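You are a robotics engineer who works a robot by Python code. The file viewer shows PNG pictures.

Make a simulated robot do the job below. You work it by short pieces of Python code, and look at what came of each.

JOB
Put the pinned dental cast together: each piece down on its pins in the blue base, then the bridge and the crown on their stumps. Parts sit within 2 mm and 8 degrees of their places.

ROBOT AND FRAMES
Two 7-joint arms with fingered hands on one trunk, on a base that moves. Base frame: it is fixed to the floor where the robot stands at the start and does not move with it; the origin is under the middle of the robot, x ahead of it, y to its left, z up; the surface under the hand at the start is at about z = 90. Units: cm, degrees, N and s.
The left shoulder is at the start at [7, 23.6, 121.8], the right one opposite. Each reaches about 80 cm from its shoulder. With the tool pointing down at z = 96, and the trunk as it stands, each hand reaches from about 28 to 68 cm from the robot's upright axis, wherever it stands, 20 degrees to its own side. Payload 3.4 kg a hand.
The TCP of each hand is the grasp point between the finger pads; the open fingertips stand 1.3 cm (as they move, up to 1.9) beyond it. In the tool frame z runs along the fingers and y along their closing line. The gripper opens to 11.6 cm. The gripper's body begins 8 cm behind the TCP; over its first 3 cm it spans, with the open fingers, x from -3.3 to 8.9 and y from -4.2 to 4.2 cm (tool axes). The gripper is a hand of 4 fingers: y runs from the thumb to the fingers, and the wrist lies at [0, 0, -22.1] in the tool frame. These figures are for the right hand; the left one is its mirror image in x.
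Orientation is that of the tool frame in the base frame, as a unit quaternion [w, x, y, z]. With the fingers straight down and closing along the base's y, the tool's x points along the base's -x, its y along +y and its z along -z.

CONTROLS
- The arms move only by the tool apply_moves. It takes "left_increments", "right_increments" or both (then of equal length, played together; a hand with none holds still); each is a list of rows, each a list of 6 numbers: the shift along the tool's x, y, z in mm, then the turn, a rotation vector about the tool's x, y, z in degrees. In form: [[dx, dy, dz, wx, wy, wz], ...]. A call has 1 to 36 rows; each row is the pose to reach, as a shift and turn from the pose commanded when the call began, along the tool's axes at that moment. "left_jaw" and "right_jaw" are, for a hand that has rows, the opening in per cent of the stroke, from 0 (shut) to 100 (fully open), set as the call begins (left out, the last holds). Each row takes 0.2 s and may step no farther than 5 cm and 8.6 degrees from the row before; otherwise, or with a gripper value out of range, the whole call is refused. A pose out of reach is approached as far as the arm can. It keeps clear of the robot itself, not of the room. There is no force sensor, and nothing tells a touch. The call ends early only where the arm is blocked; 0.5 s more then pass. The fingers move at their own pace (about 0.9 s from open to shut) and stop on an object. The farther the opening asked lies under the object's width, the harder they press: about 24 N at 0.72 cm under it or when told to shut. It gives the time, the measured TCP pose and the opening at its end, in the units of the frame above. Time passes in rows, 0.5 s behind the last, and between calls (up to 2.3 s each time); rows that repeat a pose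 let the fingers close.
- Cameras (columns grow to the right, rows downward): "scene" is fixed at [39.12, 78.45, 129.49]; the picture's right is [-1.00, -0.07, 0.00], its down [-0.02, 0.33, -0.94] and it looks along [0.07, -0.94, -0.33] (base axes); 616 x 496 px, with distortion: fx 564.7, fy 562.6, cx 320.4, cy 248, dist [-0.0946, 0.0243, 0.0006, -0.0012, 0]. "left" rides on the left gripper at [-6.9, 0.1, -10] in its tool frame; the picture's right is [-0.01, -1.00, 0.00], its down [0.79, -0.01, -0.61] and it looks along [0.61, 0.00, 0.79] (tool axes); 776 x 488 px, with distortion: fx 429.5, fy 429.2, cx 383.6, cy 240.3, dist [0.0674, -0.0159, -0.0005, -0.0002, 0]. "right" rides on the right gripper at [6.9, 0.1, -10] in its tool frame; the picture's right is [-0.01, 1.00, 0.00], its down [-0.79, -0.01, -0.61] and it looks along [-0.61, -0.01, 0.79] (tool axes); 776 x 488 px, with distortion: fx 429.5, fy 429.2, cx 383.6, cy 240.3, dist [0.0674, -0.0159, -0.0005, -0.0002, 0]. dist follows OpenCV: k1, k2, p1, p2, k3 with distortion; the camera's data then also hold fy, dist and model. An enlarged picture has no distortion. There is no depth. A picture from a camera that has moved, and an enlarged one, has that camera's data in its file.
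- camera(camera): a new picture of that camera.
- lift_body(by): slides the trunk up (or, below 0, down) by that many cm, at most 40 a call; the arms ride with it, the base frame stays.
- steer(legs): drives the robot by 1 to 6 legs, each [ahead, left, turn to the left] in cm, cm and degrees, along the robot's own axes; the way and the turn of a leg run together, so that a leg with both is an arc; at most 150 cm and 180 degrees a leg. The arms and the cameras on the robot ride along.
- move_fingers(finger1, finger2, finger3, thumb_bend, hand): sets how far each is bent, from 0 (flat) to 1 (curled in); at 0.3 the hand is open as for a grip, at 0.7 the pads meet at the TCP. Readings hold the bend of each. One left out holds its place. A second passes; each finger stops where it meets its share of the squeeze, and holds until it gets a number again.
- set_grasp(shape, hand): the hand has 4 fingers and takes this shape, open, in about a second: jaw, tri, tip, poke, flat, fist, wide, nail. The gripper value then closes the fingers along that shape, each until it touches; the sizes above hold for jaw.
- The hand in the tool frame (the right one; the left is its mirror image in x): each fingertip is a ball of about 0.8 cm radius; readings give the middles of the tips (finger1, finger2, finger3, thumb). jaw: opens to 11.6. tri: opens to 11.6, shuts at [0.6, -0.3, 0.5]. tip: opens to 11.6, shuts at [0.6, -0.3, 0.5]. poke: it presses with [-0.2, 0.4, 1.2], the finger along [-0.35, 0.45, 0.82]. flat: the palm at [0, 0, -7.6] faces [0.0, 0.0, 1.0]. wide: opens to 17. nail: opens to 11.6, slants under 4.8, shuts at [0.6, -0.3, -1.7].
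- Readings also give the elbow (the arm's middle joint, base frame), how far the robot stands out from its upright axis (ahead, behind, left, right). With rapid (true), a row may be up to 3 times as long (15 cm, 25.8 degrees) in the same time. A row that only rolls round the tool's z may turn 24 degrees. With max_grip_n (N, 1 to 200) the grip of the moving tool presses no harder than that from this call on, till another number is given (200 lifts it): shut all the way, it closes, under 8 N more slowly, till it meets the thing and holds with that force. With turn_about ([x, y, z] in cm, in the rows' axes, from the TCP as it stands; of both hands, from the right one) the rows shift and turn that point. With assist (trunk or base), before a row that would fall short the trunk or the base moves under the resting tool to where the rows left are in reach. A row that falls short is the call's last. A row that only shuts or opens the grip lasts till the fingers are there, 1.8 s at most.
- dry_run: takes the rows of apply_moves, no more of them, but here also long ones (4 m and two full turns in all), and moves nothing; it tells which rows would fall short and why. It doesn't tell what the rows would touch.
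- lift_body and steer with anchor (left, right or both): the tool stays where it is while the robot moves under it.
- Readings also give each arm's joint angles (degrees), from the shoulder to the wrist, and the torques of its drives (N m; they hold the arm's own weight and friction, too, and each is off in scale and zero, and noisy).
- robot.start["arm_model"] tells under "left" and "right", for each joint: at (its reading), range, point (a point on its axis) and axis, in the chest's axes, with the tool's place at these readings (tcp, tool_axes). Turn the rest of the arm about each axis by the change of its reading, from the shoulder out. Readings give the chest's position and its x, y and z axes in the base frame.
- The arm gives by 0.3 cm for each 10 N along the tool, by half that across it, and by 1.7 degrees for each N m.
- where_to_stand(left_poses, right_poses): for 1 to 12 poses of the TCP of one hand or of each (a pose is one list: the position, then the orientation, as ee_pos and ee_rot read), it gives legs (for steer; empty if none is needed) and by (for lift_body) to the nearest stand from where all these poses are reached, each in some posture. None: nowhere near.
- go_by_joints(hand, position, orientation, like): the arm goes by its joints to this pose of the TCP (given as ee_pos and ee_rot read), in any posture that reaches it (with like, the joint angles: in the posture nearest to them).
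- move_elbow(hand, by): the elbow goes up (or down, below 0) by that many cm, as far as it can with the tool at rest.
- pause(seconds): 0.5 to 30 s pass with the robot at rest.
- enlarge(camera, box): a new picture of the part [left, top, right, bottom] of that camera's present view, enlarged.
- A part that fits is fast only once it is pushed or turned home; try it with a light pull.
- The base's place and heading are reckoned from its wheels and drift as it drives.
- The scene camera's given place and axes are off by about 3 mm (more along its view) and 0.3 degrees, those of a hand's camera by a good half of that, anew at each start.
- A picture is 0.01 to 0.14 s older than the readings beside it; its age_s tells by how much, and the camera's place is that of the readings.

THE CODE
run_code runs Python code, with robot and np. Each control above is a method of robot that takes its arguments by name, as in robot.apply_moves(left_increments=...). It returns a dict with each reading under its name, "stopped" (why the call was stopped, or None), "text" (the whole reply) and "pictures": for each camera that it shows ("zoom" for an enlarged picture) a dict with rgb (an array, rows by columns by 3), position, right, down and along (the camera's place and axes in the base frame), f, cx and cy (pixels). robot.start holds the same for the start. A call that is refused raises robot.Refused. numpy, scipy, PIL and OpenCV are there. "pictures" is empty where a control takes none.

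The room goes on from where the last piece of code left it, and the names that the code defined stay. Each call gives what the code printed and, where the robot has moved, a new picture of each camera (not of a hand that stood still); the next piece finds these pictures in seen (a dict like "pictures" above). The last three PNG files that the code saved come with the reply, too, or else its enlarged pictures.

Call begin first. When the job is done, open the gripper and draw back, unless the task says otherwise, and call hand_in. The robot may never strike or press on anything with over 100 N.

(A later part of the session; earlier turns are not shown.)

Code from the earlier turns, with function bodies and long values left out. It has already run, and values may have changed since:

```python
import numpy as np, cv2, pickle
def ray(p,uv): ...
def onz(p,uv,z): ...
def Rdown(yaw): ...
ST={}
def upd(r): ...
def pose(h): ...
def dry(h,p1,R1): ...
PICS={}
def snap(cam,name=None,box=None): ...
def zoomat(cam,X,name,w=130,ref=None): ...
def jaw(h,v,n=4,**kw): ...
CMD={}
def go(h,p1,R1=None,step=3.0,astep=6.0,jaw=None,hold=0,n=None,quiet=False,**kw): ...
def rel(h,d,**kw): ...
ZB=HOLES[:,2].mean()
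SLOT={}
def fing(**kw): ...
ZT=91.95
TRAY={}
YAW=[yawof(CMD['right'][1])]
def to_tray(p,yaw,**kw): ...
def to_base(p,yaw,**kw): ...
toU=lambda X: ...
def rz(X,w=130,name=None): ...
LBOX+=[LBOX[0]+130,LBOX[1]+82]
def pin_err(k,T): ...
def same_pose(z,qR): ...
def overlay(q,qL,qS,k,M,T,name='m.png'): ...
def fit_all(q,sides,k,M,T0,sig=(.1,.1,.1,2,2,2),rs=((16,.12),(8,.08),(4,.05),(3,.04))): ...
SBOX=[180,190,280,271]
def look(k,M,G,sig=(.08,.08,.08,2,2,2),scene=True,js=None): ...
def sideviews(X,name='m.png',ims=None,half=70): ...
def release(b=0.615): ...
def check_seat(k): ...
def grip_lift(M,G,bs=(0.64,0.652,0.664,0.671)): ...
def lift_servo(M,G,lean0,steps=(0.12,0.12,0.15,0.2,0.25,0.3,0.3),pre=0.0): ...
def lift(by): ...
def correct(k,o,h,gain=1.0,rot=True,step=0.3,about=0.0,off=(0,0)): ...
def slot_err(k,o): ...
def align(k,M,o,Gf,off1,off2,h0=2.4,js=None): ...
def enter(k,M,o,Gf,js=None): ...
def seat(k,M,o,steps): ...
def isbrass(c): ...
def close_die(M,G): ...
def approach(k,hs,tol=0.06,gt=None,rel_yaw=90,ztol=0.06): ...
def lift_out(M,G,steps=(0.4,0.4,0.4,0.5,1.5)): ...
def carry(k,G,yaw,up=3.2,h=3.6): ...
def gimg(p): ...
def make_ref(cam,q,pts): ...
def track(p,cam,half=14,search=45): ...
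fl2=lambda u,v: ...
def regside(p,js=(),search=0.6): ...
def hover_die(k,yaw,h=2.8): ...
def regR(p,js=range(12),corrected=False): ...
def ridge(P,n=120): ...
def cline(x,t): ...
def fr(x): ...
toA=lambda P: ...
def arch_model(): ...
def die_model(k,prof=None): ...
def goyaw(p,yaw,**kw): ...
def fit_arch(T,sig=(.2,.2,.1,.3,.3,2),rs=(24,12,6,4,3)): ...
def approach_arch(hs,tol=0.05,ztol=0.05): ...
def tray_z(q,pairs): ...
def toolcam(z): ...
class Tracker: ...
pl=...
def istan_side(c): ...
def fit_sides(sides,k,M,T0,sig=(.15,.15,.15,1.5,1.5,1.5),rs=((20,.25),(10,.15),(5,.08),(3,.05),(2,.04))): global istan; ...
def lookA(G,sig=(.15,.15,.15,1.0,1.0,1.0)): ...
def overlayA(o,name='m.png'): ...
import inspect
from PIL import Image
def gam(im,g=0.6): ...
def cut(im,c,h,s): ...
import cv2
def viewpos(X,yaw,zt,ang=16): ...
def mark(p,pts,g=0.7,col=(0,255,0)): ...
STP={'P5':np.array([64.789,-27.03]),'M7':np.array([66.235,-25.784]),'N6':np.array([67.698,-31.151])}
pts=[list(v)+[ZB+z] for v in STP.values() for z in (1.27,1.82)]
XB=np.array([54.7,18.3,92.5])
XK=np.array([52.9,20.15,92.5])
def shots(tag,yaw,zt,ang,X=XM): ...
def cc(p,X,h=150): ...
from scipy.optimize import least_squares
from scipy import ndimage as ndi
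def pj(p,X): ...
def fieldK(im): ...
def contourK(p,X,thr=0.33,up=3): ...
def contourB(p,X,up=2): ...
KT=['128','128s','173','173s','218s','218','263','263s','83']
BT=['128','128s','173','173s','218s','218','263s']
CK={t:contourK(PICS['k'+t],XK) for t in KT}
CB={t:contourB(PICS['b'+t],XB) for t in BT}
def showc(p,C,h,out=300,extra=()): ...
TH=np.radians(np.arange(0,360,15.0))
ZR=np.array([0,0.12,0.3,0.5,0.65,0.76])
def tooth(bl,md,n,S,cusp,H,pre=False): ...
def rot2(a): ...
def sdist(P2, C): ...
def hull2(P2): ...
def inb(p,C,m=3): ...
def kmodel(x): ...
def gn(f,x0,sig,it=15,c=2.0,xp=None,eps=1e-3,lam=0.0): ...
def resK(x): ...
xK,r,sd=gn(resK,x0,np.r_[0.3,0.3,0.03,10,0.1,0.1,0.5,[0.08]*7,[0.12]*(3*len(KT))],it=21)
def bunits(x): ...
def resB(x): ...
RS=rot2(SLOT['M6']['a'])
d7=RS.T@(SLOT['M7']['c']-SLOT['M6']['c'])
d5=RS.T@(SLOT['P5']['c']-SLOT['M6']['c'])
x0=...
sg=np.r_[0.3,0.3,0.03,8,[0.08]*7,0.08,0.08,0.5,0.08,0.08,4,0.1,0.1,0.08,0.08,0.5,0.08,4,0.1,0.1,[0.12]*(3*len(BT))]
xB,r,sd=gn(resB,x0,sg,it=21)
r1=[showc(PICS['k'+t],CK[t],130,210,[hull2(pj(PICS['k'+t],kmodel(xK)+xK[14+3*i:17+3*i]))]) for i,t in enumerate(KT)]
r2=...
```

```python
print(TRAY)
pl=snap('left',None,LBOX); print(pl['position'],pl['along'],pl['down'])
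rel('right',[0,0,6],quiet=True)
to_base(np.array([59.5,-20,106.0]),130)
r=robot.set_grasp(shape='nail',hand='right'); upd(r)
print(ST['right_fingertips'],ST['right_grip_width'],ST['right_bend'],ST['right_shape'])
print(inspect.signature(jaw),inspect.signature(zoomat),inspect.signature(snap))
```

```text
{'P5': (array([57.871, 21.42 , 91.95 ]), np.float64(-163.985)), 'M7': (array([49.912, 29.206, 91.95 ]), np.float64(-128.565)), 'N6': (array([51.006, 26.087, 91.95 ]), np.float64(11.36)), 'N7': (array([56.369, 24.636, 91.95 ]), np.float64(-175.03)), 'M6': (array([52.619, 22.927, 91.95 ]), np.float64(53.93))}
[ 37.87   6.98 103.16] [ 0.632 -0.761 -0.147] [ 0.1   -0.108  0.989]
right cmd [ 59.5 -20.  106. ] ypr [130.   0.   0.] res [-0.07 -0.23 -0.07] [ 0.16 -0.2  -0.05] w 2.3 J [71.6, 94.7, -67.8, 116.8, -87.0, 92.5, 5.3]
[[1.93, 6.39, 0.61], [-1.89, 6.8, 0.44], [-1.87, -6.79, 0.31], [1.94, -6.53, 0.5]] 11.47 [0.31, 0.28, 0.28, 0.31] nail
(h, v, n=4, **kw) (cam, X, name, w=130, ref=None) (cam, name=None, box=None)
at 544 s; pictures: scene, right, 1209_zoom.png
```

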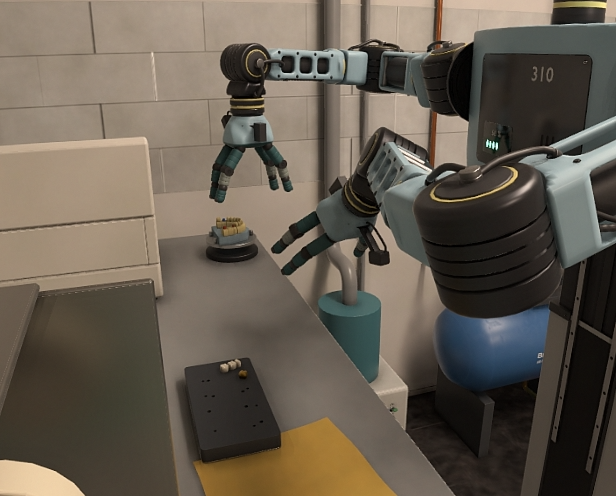

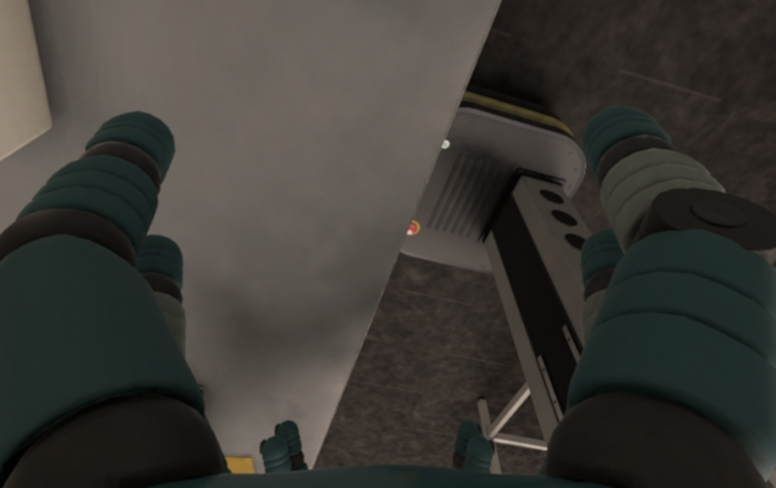

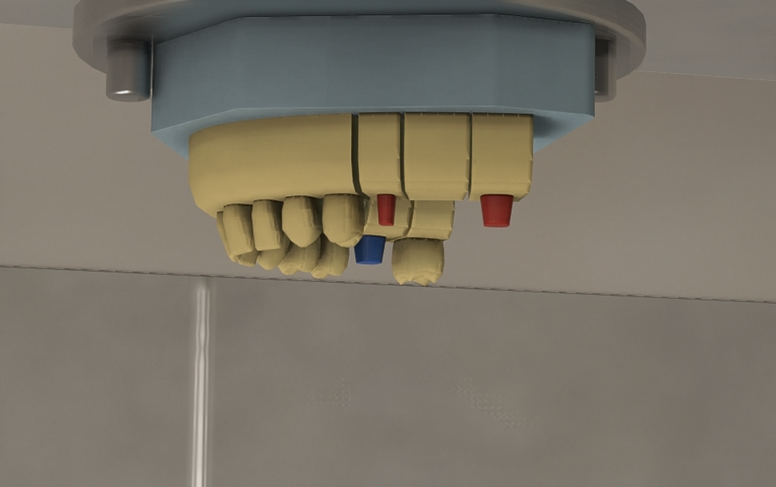

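```python
goyaw(np.array([53.5,-11.8,104.5]),130)
ims=[]
for v in (40,25,15,9,0):
    jaw('right',v,n=6)
    print(v,ST['right_fingertips'],ST['right_grip_width'],ST['right_bend'])
    P,R=pose('right'); T=np.array(ST['right_fingertips']); mid=P+R@((T[0]+T[3])/2)
    q=zoomat('left',mid,None,w=130); PICS['nail%d'%v]=q
    ims.append(gam(q['rgb'][::-1,::-1],0.7))
ims.append(np.zeros_like(ims[0]))
Image.fromarray(np.vstack([np.hstack(ims[:3]),np.hstack(ims[3:])])).resize((1900,795)).save('m.png')
```

```text
right cmd [ 53.5 -11.8 104.5] ypr [130.   0.   0.] res [ 0.03 -0.48  0.17] [ 0.11 -0.3  -0.05] w 11.57 J [69.6, 89.3, -66.8, 132.2, -88.6, 92.1, 25.8]
jaw 40 w 4.71 [[1.92, 2.75, -1.36], [-1.88, 2.8, -1.37], [-1.84, -2.82, -1.38], [1.9, -2.78, -1.43]] [0.58, 0.58, 0.58, 0.48] [53.56, -12.32, 104.68]
40 [[1.92, 2.75, -1.36], [-1.88, 2.8, -1.37], [-1.84, -2.82, -1.38], [1.9, -2.78, -1.43]] 4.71 [0.58, 0.58, 0.58, 0.48]
jaw 25 w 2.87 [[1.88, 2.2, -1.87], [-1.86, 2.17, -1.76], [-1.88, -2.16, -1.72], [1.94, -2.27, -1.68]] [0.64, 0.64, 0.64, 0.48] [53.56, -12.32, 104.68]
25 [[1.88, 2.2, -1.87], [-1.86, 2.17, -1.76], [-1.88, -2.16, -1.72], [1.94, -2.27, -1.68]] 2.87 [0.64, 0.64, 0.64, 0.48]
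jaw 15 w 1.75 [[1.99, 1.77, -1.83], [-1.89, 1.68, -1.69], [-1.97, -1.54, -1.77], [1.94, -1.72, -1.67]] [0.7, 0.7, 0.7, 0.48] [53.56, -12.32, 104.68]
15 [[1.99, 1.77, -1.83], [-1.89, 1.68, -1.69], [-1.97, -1.54, -1.77], [1.94, -1.72, -1.67]] 1.75 [0.7, 0.7, 0.7, 0.48]
jaw 9 w 1.12 [[1.87, 1.32, -1.83], [-1.94, 1.29, -1.71], [-1.91, -1.43, -1.81], [1.9, -1.35, -1.75]] [0.72, 0.72, 0.72, 0.48] [53.56, -12.32, 104.68]
9 [[1.87, 1.32, -1.83], [-1.94, 1.29, -1.71], [-1.91, -1.43, -1.81], [1.9, -1.35, -1.75]] 1.12 [0.72, 0.72, 0.72, 0.48]
jaw 0 w 0.0 [[1.87, 0.61, -1.82], [-1.87, 0.55, -1.76], [-1.92, -0.61, -1.86], [1.88, -0.51, -1.8]] [0.76, 0.77, 0.77, 0.56] [53.56, -12.32, 104.68]
0 [[1.87, 0.61, -1.82], [-1.87, 0.55, -1.76], [-1.92, -0.61, -1.86], [1.88, -0.51, -1.8]] 0.0 [0.76, 0.77, 0.77, 0.56]
at 555 s; pictures: scene, right, m.png
```

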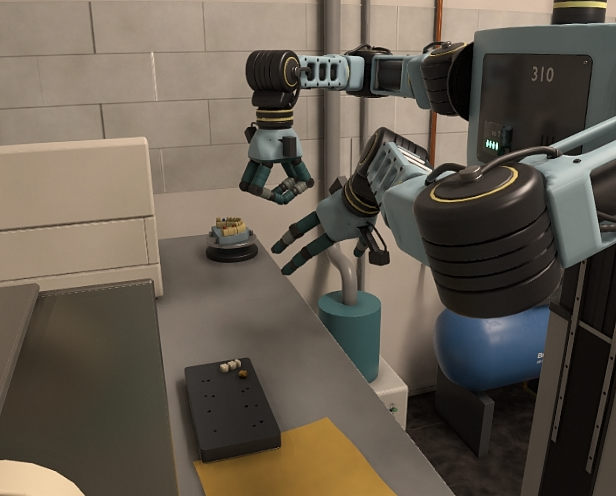

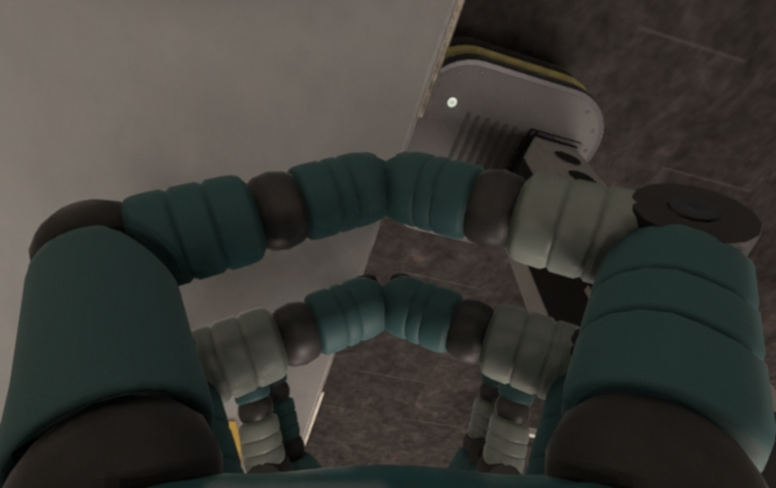

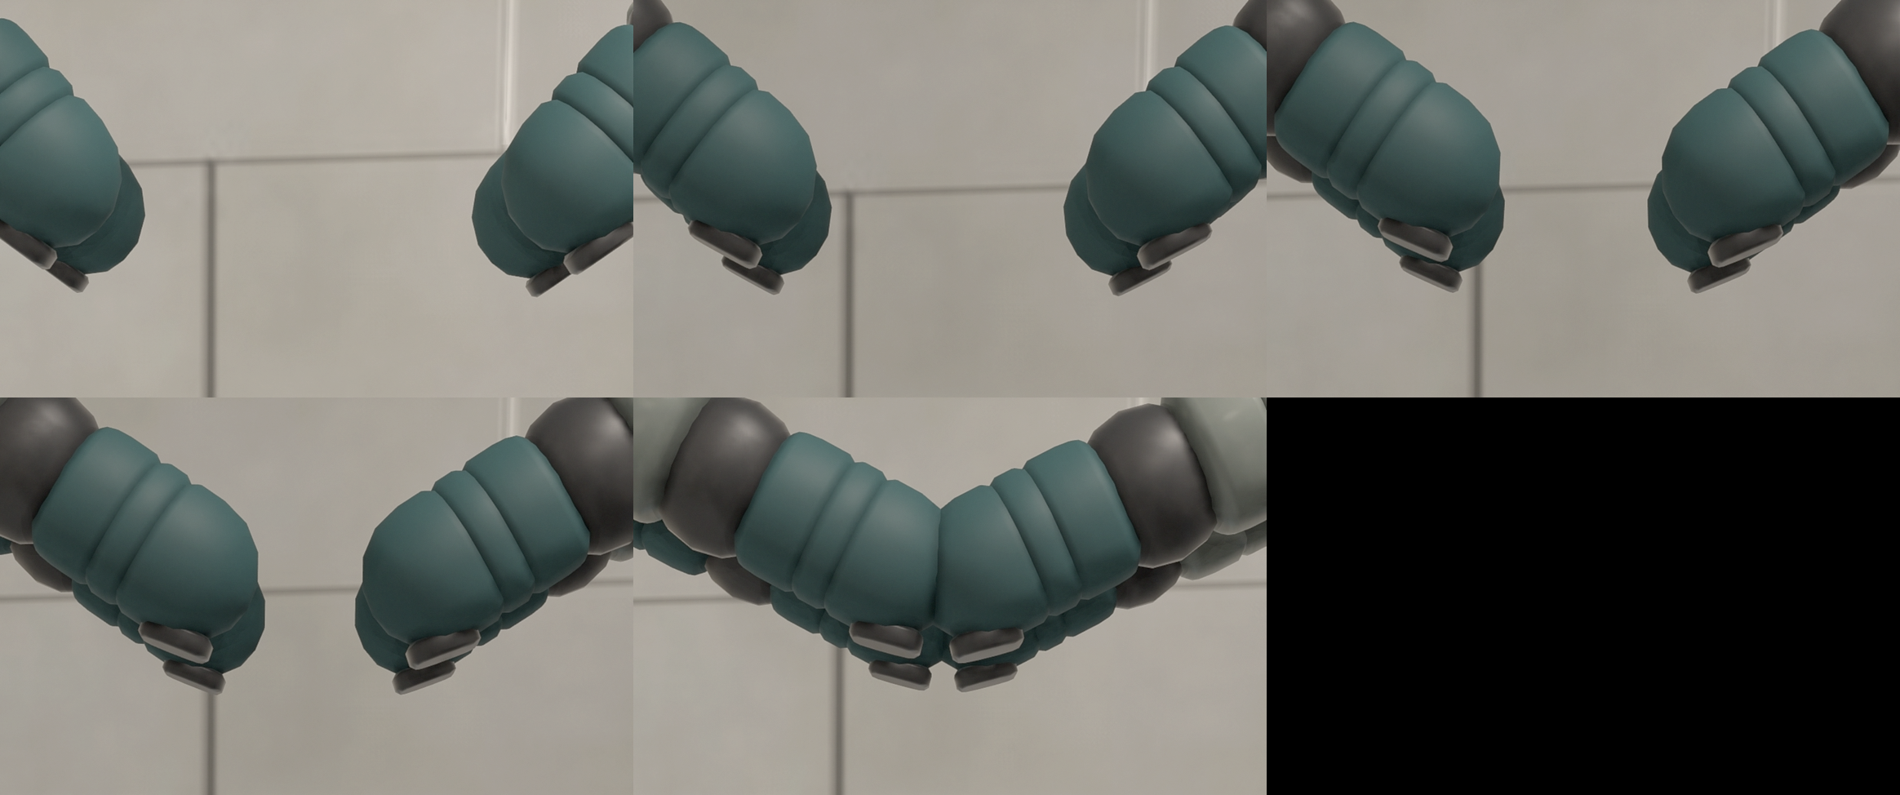

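```python
r=robot.set_grasp(shape='jaw',hand='right'); upd(r)
fing(finger1=0.3,thumb_bend=0.3,finger2=0.62,finger3=0.62)
from scipy.spatial.transform import Rotation as Rot
def Rtilt(yaw,phi): return Rdown(yaw)@Rot.from_euler('y',phi,degrees=True).as_matrix()
PIN=np.array([-1.9,0,0.5])
def tcp_for(X,R): return np.array(X,float)-R@PIN
def quat(R): q=Rot.from_matrix(R).as_quat(); return [float(q[3]),float(q[0]),float(q[1]),float(q[2])]
PHI=55
def pl7(X,yaw,phi=PHI): R=Rtilt(yaw,phi); return [float(v) for v in tcp_for(X,R)]+quat(R)
print(np.round(Rtilt(222,55),2))
tests={'bridge tray':pl7([55.23,18.37,92.75],222.4),'bridge base':pl7([65.415,-26.409,97.3],221.2),'crown tray':pl7([53.2,20.2,92.75],261),'crown base':pl7([67.7,-31.15,97.3],190.2)}
for n,p7 in tests.items():
    r=robot.where_to_stand(right_poses=[p7]); print(n,r['text'][:200])
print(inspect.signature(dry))
```

```text
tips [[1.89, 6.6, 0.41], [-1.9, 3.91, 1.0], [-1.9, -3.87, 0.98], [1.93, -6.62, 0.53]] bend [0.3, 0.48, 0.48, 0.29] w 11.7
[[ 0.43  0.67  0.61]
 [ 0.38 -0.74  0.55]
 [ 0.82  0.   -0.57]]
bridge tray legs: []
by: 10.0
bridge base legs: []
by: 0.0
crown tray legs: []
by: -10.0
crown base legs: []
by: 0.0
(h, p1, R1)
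at 558 s; pictures: scene, right
```

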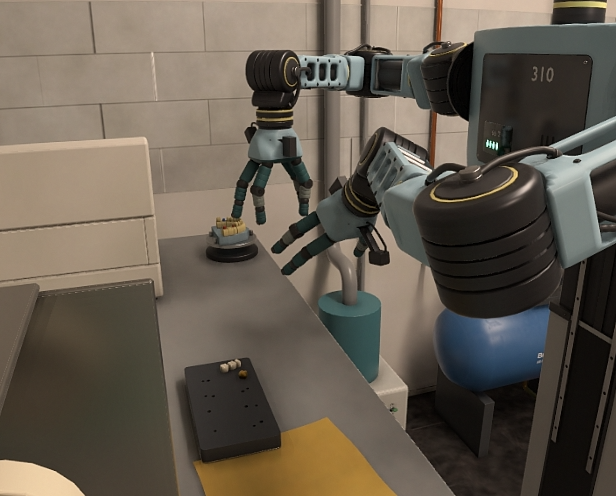

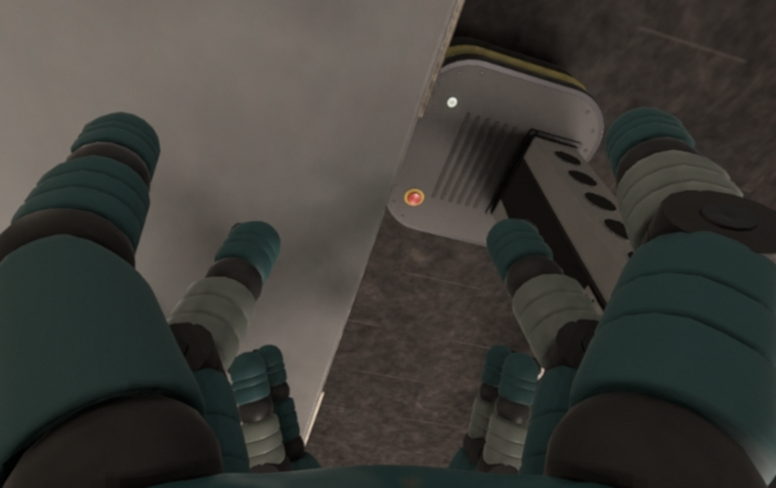

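```python
goyaw(np.array([62,-25,108.0]),221.2)
RBR=Rtilt(221.2,PHI)
XBR=np.array([65.415,-26.409,ZB+1.27])   # pontic underside centre when seated
print(dry('right',tcp_for(XBR+[0,0,8],RBR),RBR))
print(ST['right_fingertips'],ST['right_bend'])
```

```text
right cmd [ 62. -25. 108.] ypr [-138.8    0.     0. ] res [ 0.12 -0.28 -0.02] [0.13 0.3  0.13] w 11.7 J [68.1, 96.0, -61.5, 106.8, -85.8, 95.8, -96.7]
every row is in reach
right fingertips at the last pose, as now bent (base frame): [[71.3, -29.9, 107.8], [66.7, -27.9, 104.6], [64.1, -24.9, 104.6], [62.7, -20.0, 107.7]]
[[1.89, 6.6, 0.41], [-1.92, 1.99, 0.45], [-1.86, -2.0, 0.49], [1.93, -6.62, 0.53]] [0.3, 0.62, 0.62, 0.29]
at 561 s; pictures: scene, right
```

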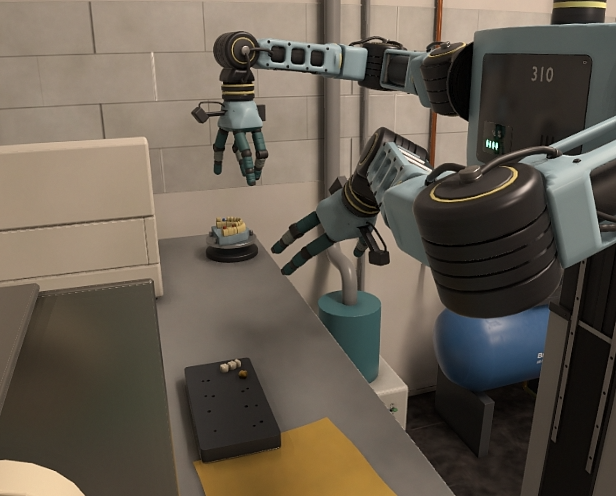

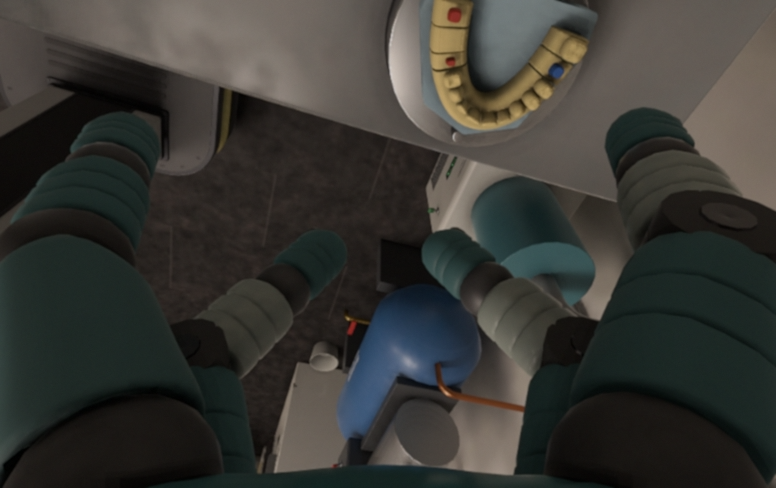

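```python
S=snap('scene'); Lp=snap('left')
print('table back corner',onz(S,(253,234),90), toU(onz(S,(253,234),90)), toU(onz(S,(160,238),90)))
print('elbow',ST['right_elbow'],toU(np.array(ST['right_elbow'])))
print('wrist target',toU(tcp_for(XBR+[0,0,0.8],RBR)-22.1*RBR[:,2]), 'cast',toU(XBR))
a=cv2.resize(S['rgb'],None,fx=1.5,fy=1.5); b=cv2.resize(Lp['rgb'][::-1,::-1],None,fx=1.3,fy=1.3)
b=cv2.copyMakeBorder(b,0,a.shape[0]-b.shape[0],0,0,cv2.BORDER_CONSTANT)
Image.fromarray(np.hstack([a,b])).save('m.png')
```

```text
table back corner [ 63.679 -43.155  90.   ] [ 41.642 -64.679  90.   ] [ 62.196 -68.638  90.   ]
elbow [35.16, -40.03, 127.07] [ 16.636 -50.615 127.07 ]
wrist target [ 33.248 -55.369 111.8  ] cast [ 49.809 -49.956  96.481]
at 561 s; pictures: m.png
```

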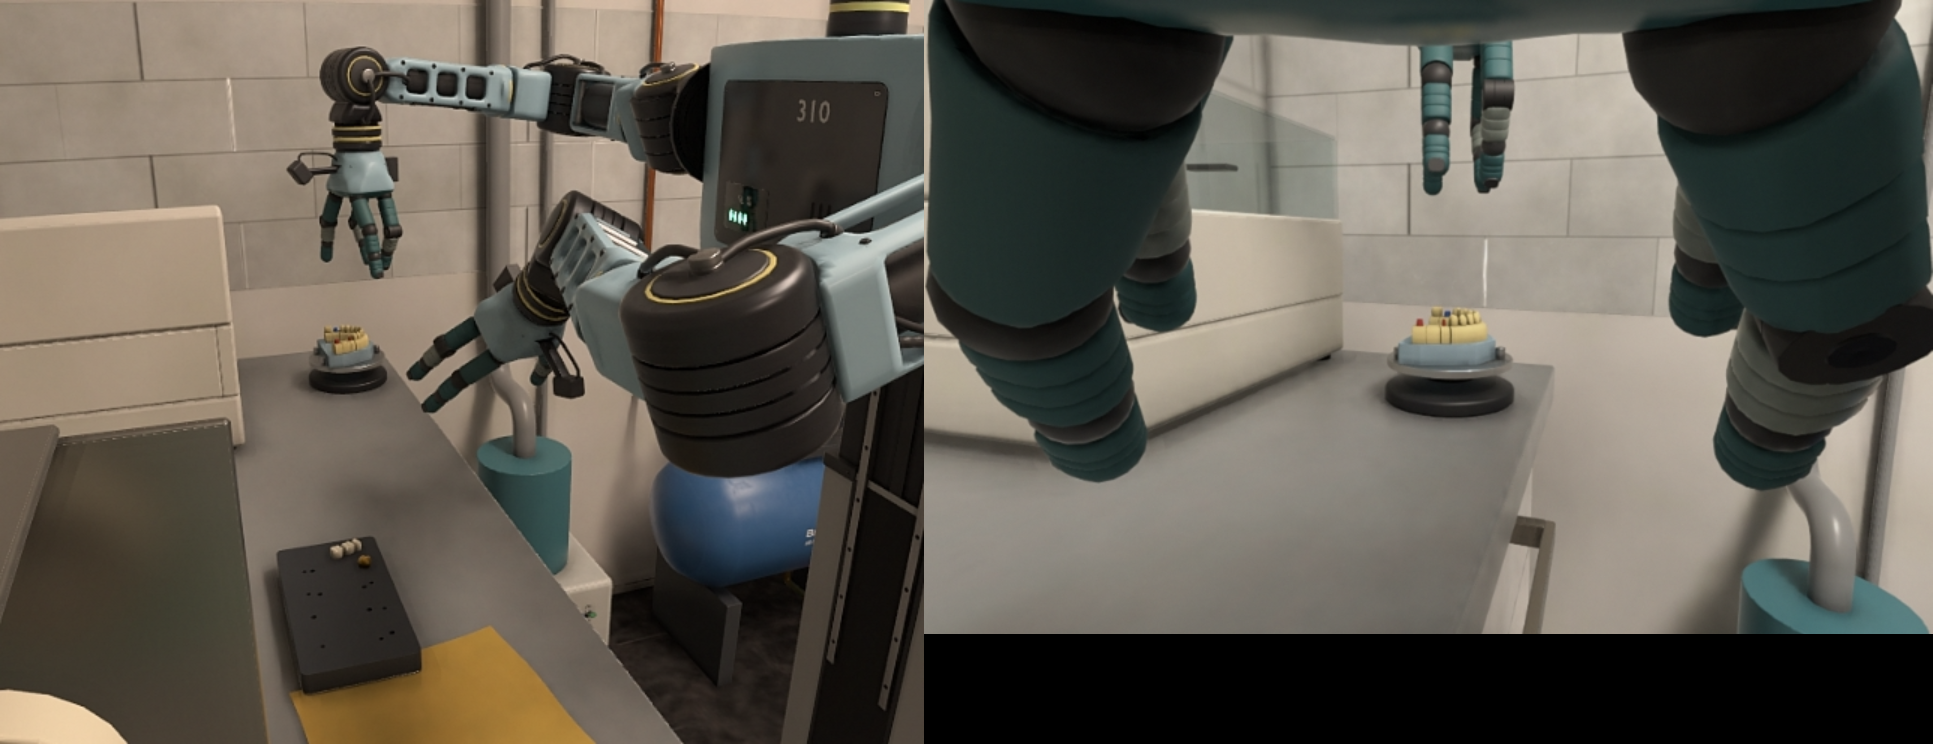

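```python
r1=np.array(ray(S,(349,303))).ravel()[-3:]; r2=np.array(ray(Lp,(775-700,487-466))).ravel()[-3:]
Am=np.stack([r1,-r2],1); t=np.linalg.lstsq(Am,Lp['position']-S['position'],rcond=None)[0]
Xp=S['position']+t[0]*r1; print('pipe foot',Xp,toU(Xp), 'wall foot',toU(onz(S,(412,397),0)))
if toU(Xp)[1]<-85:
    go('right',tcp_for(XBR+[0,0,8],RBR),RBR,step=2,astep=6)
    print(ST['right_elbow'])
```

```text
pipe foot [ 42.019 -74.562  58.873] [  9.396 -85.07   58.873] wall foot [ -29.331 -111.917    0.   ]
right cmd [ 65.927 -25.961 106.324] ypr [-138.8   55.     0. ] res [ 0.06 -0.32  0.05] [-0.25 -0.19 -0.04] w 11.7 J [87.4, 122.9, -100.3, 113.2, -51.0, 33.8, -144.5]
[22.5, -41.98, 125.53]
at 564 s; pictures: scene, right
```

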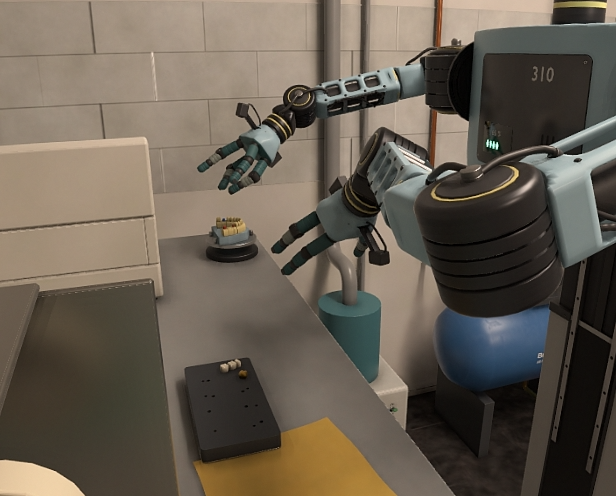

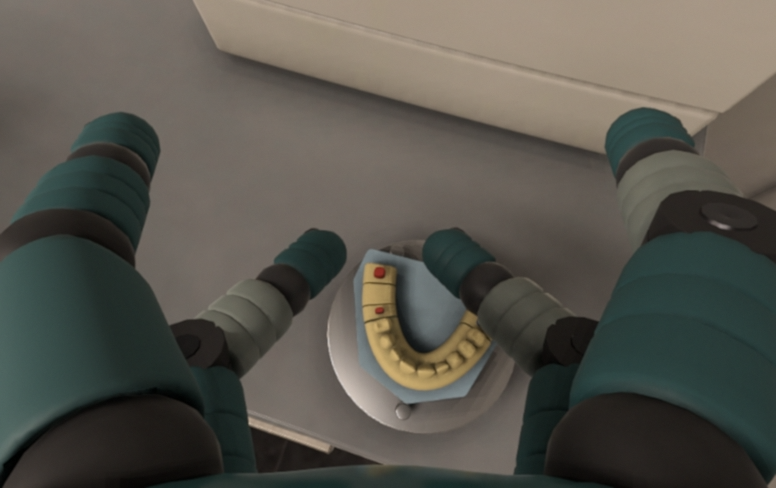

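```python
fing(finger2=0.66,finger3=0.66)
go('right',tcp_for(XBR+[0,0,2.0],RBR),RBR,step=1.5)
PICS['refB_w']=rz(XBR+[0.3,-0.6,0.3],260); PICS['refB']=rz(XBR+[0,0,0.3],190); PICS['refB_z']=rz(XBR+[0,0,0.3],130)
pL=regside(snap('left',None,LBOX)); pS=regside(snap('scene',None,SBOX))
PICS['refB_L']=pL; PICS['refB_S']=pS
top=np.hstack([mark(PICS['refB_w'],pts),mark(PICS['refB'],pts)])
bot=np.hstack([mark(pL,pts)[::-1,::-1],cv2.resize(mark(pS,pts),(776,630))[:487]])
Image.fromarray(np.vstack([top,bot])).save('m.png')
```

```text
tips [[1.89, 6.6, 0.41], [-1.88, 1.38, 0.57], [-1.86, -1.44, 0.46], [1.93, -6.62, 0.53]] bend [0.3, 0.66, 0.66, 0.29] w 11.7
right cmd [ 65.927 -25.961 100.324] ypr [-138.8   55.     0. ] res [-0.23 -0.22 -0.03] [-0.   -0.27  0.08] w 11.7 J [92.7, 120.1, -114.2, 109.4, -46.4, 28.1, -155.6]
at 566 s; pictures: scene, right, m.png
```

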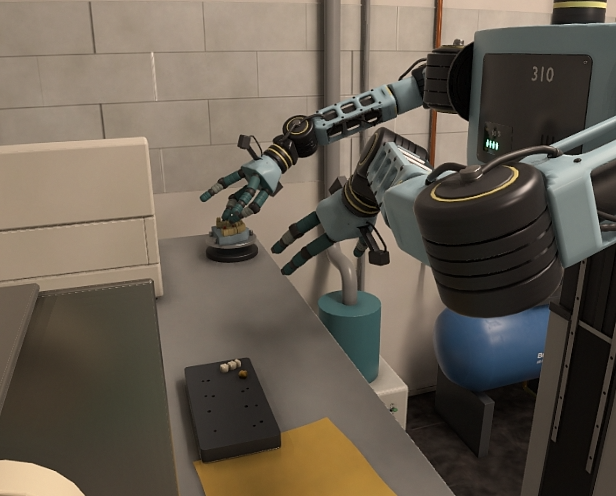

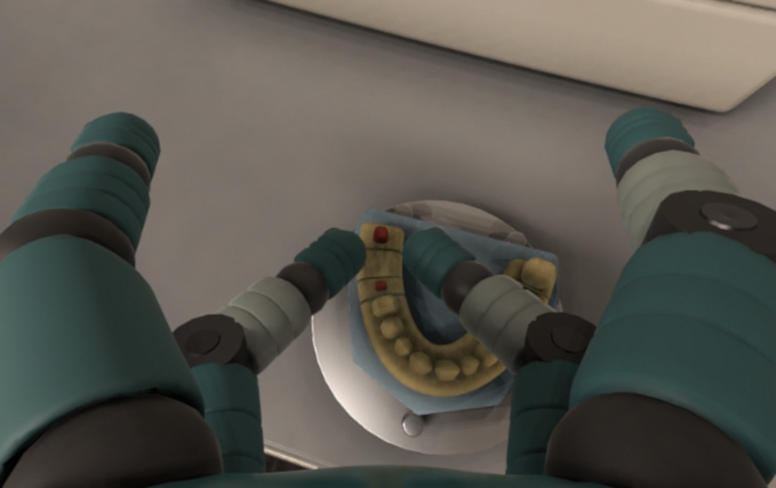

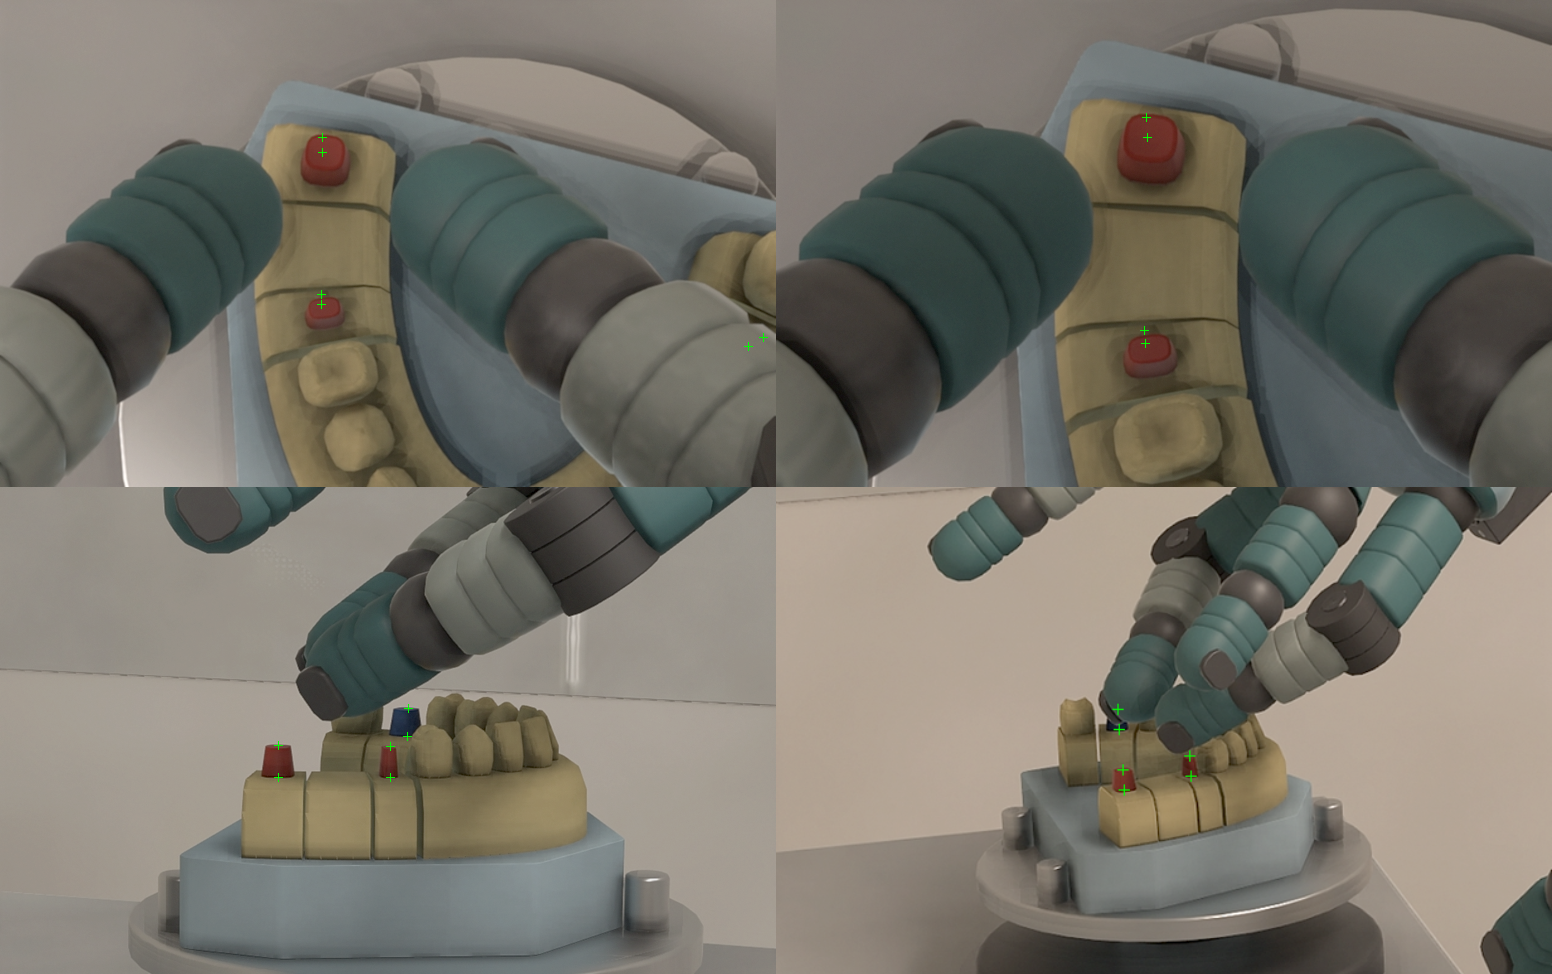

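```python
ZD=ZB+1.27
def stump(a,b,n,top,H):
    c,s=np.cos(TH),np.sin(TH); r=(abs(c)**n+abs(s)**n)**(-1/n)
    return np.vstack([np.stack([a*r*c,b*r*s,0*c],1),np.stack([a*top*r*c,b*top*r*s,0*c+H],1)])
def contourC(p,X,kind,up=4):
    f=cv2.GaussianBlur(p['rgb'].astype(np.float32),(0,0),0.6)
    F=(f[...,0]-f[...,1])/(f[...,0]+f[...,1]+10)-0.235 if kind=='r' else (f[...,2]-f[...,0])/(f[...,0]+f[...,2]+10)-0.10
    F=cv2.resize(F,None,fx=up,fy=up,interpolation=cv2.INTER_LINEAR); m=ndi.binary_fill_holes(F>0)
    L,n=ndi.label(m); c=(pj(p,X)+0.5)*up
    cs=[(np.linalg.norm(np.array(ndi.center_of_mass(L==l))[::-1]-c),l) for l in np.where(np.bincount(L.ravel())>60*up*up)[0] if l>0]
    l=min(cs)[1]
    cs,_=cv2.findContours((L==l).astype(np.uint8),cv2.RETR_EXTERNAL,cv2.CHAIN_APPROX_NONE)
    return (max(cs,key=len)[:,0,:]+0.5)/up-0.5
PICS['castL']=regside(PICS['refB_L']) if False else PICS['refB_L']
VW=['refB_z','cast118r','refB_L','refB_S']
CS={(v,s):contourC(PICS[v],np.r_[STP[s],ZD+0.3],'r') for v in VW for s in ('P5','M7')}
def smod(x,s):
    i=0 if s=='P5' else 5
    return stump(x[i+2],x[i+3],x[10],x[11],x[12])@rot2(x[i+4]).T+[x[i],x[i+1],ZD]
def resS(x):
    r=[]
    for j,v in enumerate(VW):
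        p=PICS[v]; o3=x[13+3*j:16+3*j]; sc=np.dot(XBR-p['position'],p['along'])/p['f']
        for s in('P5','M7'):
            C=inb(p,CS[v,s]); C=C[::max(1,len(C)//60)]
            r.append(sdist(pj(p,smod(x,s)+o3),C)*sc/max(0.008,sc*0.8))
    return np.concatenate(r)
x0=np.r_[STP['P5'],0.24,0.15,138.5,STP['M7'],0.29,0.27,123.4,3,0.75,0.55,np.zeros(12)]
xS,r,sd=gn(resS,x0,np.r_[0.03,0.03,0.06,0.06,3,0.03,0.03,0.06,0.06,3,0.6,0.1,0.06,[0.15]*6,[0.03]*6],it=15)
print(np.round(xS[:13],3),np.round(xS[13:].reshape(-1,3),3).tolist(),np.median(abs(r)))
ims=[showc(PICS[v],CS[v,s],(90 if j<2 else 28),235,[hull2(pj(PICS[v],smod(xS,s)+xS[13+3*j:16+3*j]))]) for j,v in enumerate(VW) for s in('P5','M7')]
Image.fromarray(np.hstack(ims)).save('m.png')
```

```text
[ 64.804 -27.029   0.231   0.143 137.396  66.234 -25.789   0.299   0.276 125.437   3.286   0.789   0.471] [[-0.08, -0.11, -0.083], [-0.111, 0.072, 0.06], [0.014, 0.005, 0.035], [0.015, -0.007, 0.036]] 0.28908520493098055
at 566 s; pictures: m.png
```

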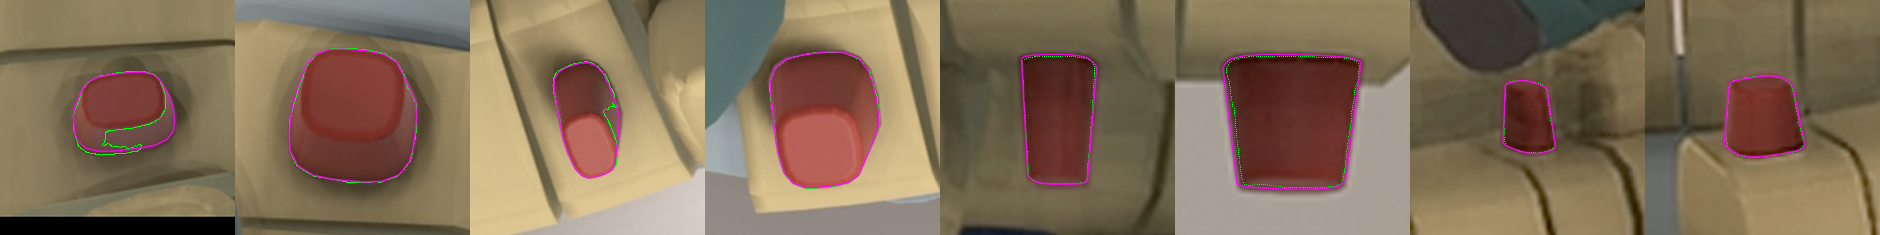

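```python
def shifted(p,o3):
    q=dict(p); q['position']=np.array(p['position'])-o3; return q
REFB={n:shifted(PICS[n],xS[13:16]) for n in('refB_z','refB','refB_w')}
REFB['L']=shifted(PICS['refB_L'],xS[19:22]); REFB['S']=shifted(PICS['refB_S'],xS[22:25])
rel('right',[0,0,8],step=2)
LBASE=(CMD['left'][0].copy(),CMD['left'][1].copy()); print(LBASE)
camoff=np.array([37.87,6.98,103.16])-LBASE[0]
Ct=np.array([55.2,18.4,0])+29*np.array([np.cos(np.radians(130)),np.sin(np.radians(130)),0]); Ct[2]=98.5
LTRAY=(Ct-camoff,LBASE[1]); print(LTRAY[0],toU(LTRAY[0]))
dry('left',LTRAY[0]+[0,0,6],LTRAY[1]); dry('left',LTRAY[0],LTRAY[1])
```

```text
right cmd [ 65.927 -25.961 108.324] ypr [-138.8   55.     0. ] res [-0.08 -0.06 -0.14] [-0.19 -0.06  0.03] w 11.7 J [85.2, 123.7, -95.1, 114.6, -51.6, 35.8, -140.9]
(array([ 45.207,  -2.902, 100.62 ]), array([[ 0.456, -0.773,  0.442],
       [-0.555, -0.635, -0.538],
       [ 0.696,  0.   , -0.718]]))
[43.896 30.733 95.96 ] [52.434 11.047 95.96 ]
at 567 s; pictures: scene, right
```

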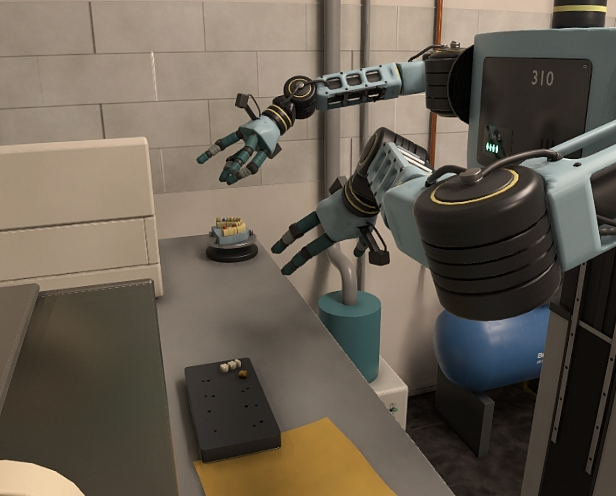

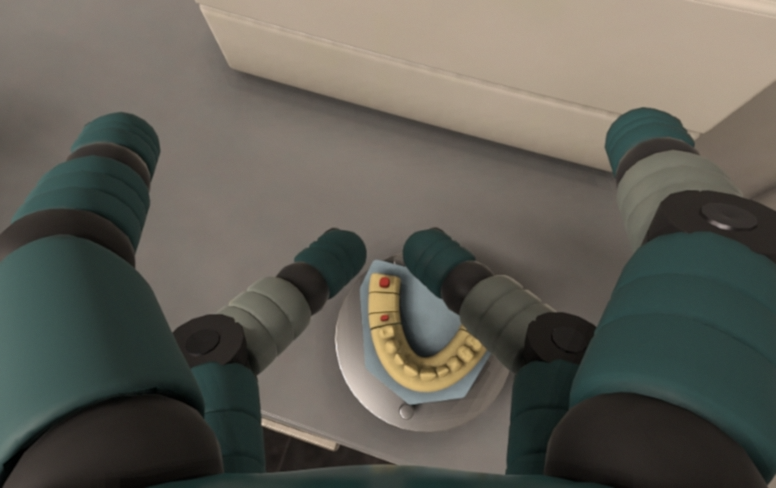

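```python
print(dry('left',LTRAY[0]+[0,0,6],LTRAY[1])); print(dry('left',LTRAY[0],LTRAY[1]))
```

```text
every row is in reach
left fingertips at the last pose, as now bent (base frame): [[38.0, 27.2, 100.4], [39.7, 25.1, 103.0], [49.9, 33.5, 103.1], [48.1, 35.6, 100.5]]
every row is in reach
left fingertips at the last pose, as now bent (base frame): [[38.0, 27.2, 94.4], [39.7, 25.1, 97.0], [49.9, 33.5, 97.1], [48.2, 35.7, 94.5]]
at 567 s; pictures: scene
```

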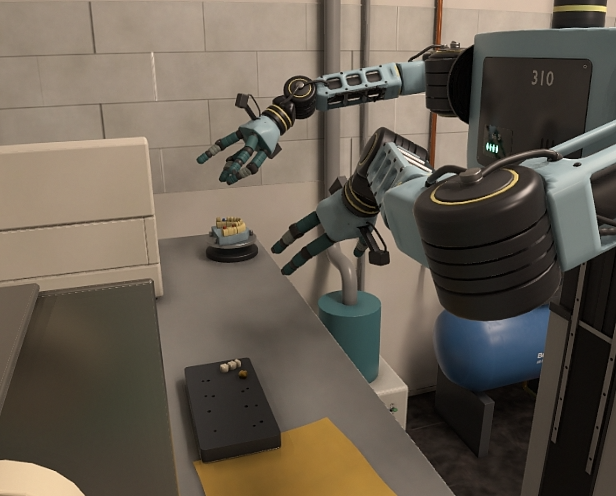

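```python
go('left',LTRAY[0]+[0,0,5],LTRAY[1],step=2.5)
print(ST['left_elbow'])
go('left',LTRAY[0]+[0,0,0.3],LTRAY[1],step=1.5)
print(ST['left_elbow'])
XBT=np.array([55.15,18.28,ZT]); RBT=Rtilt(222.4,58)
print(dry('right',tcp_for(XBT+[0,0,12],RBT),RBT)); print(dry('right',tcp_for(XBT+[0,0,0.8],RBT),RBT))
print(robot.where_to_stand(right_poses=[pl7(XBT+[0,0,0.8],222.4,58)])['text'])
```

```text
left cmd [ 43.896  30.733 100.96 ] ypr [129.42  44.1    0.  ] res [0.24 0.49 0.12] [-0.14  0.11 -0.08] w 11.58 J [76.4, 70.5, -91.5, 123.1, -80.1, 40.1, 58.7]
[7.18, 56.12, 122.7]
left cmd [43.896 30.733 96.26 ] ypr [129.42  44.1    0.  ] res [0.31 0.53 0.1 ] [-0.14  0.11 -0.08] w 11.58 J [76.5, 68.1, -99.2, 119.9, -81.2, 33.8, 55.4]
[8.41, 56.15, 121.55]
right hand would fall short: row 5, 6, 7, 8, 9, 10 (row 5: joint 4 at its end (1 is at the shoulder); short by 1.2 cm and 0.0 degrees; another posture of the arm reaches the last pose; with assist the robot looks for a place from which the rows are in reach)
right fingertips at the last pose, as now bent (base frame): [[61.2, 14.6, 107.5], [56.2, 17.1, 104.3], [54.4, 19.1, 104.3], [52.3, 24.3, 107.5]]
right hand would fall short: row 9, 10 (row 9: joint 1, 2 at its end (1 is at the shoulder); short by 2.4 cm and 0.0 degrees; another posture of the arm reaches the last pose; with assist the robot looks for a place from which the rows are in reach)
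right fingertips at the last pose, as now bent (base frame): [[61.2, 14.6, 96.3], [56.2, 17.1, 93.1], [54.4, 19.1, 93.1], [52.3, 24.4, 96.3]]
legs: []
by: 0.0
at 572 s; pictures: scene, left
```

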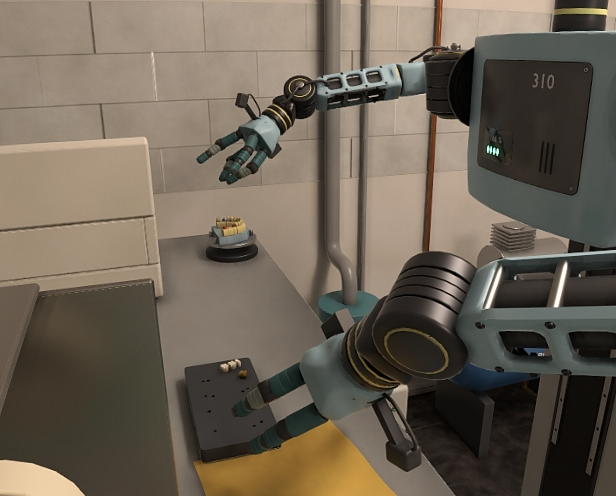

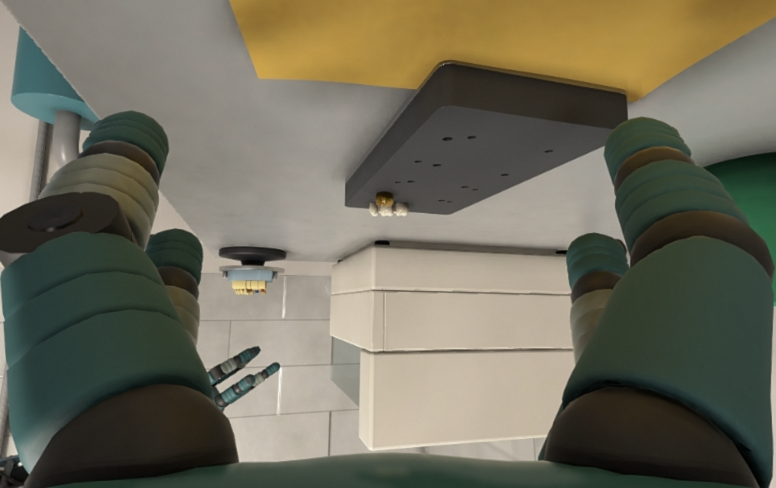

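```python
go('right',np.array([62,-22,110.0]),Rdown(215),step=2,astep=7); YAW[0]=215
fing(finger1=0.15,thumb_bend=0.15,finger2=0.64,finger3=0.64)
XKT=np.array([53.23,20.2,ZT])
RK=Rdown(171)
to_tray(tcp_for(XKT+[0,0,9],RK),171)
goyaw(tcp_for(XKT+[0,0,2.6],RK),171)
print(ST['right_fingertips'],ST['right_bend'])
q=rz(XKT+[0,0,0.8],150); qL=zoomat('left',XKT+[0,0,1.0],None,w=130)
Image.fromarray(np.hstack([gam(q['rgb'],0.7),gam(qL['rgb'][::-1,::-1],0.7)])).save('m.png')
```

```text
right cmd [ 62. -22. 110.] ypr [-145.    0.    0.] res [-0.04 -0.35  0.2 ] [-0.04 -0.25  0.17] w 11.7 J [56.9, 92.0, -44.4, 108.1, -85.3, 101.4, -85.2]
tips [[1.87, 7.98, -0.23], [-1.93, 1.58, 0.51], [-1.88, -1.6, 0.54], [1.92, -8.02, -0.19]] bend [0.15, 0.64, 0.64, 0.14] w 14.46
right cmd [ 55.107  19.903 101.45 ] ypr [171.   0.   0.] res [ 0.07 -0.08 -0.01] [-0.23  0.02  0.28] w 14.46 J [81.5, 19.8, -81.0, 87.2, -98.6, 95.8, 7.9]
right cmd [55.107 19.903 95.05 ] ypr [171.   0.   0.] res [ 0.14 -0.18  0.05] [-0.23  0.02  0.28] w 14.46 J [76.0, 19.7, -85.1, 85.3, -103.3, 89.3, 6.7]
[[1.87, 7.98, -0.23], [-1.87, 1.68, 0.5], [-1.88, -1.6, 0.54], [1.92, -8.02, -0.19]] [0.15, 0.64, 0.64, 0.13]
at 584 s; pictures: scene, right, m.png
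```

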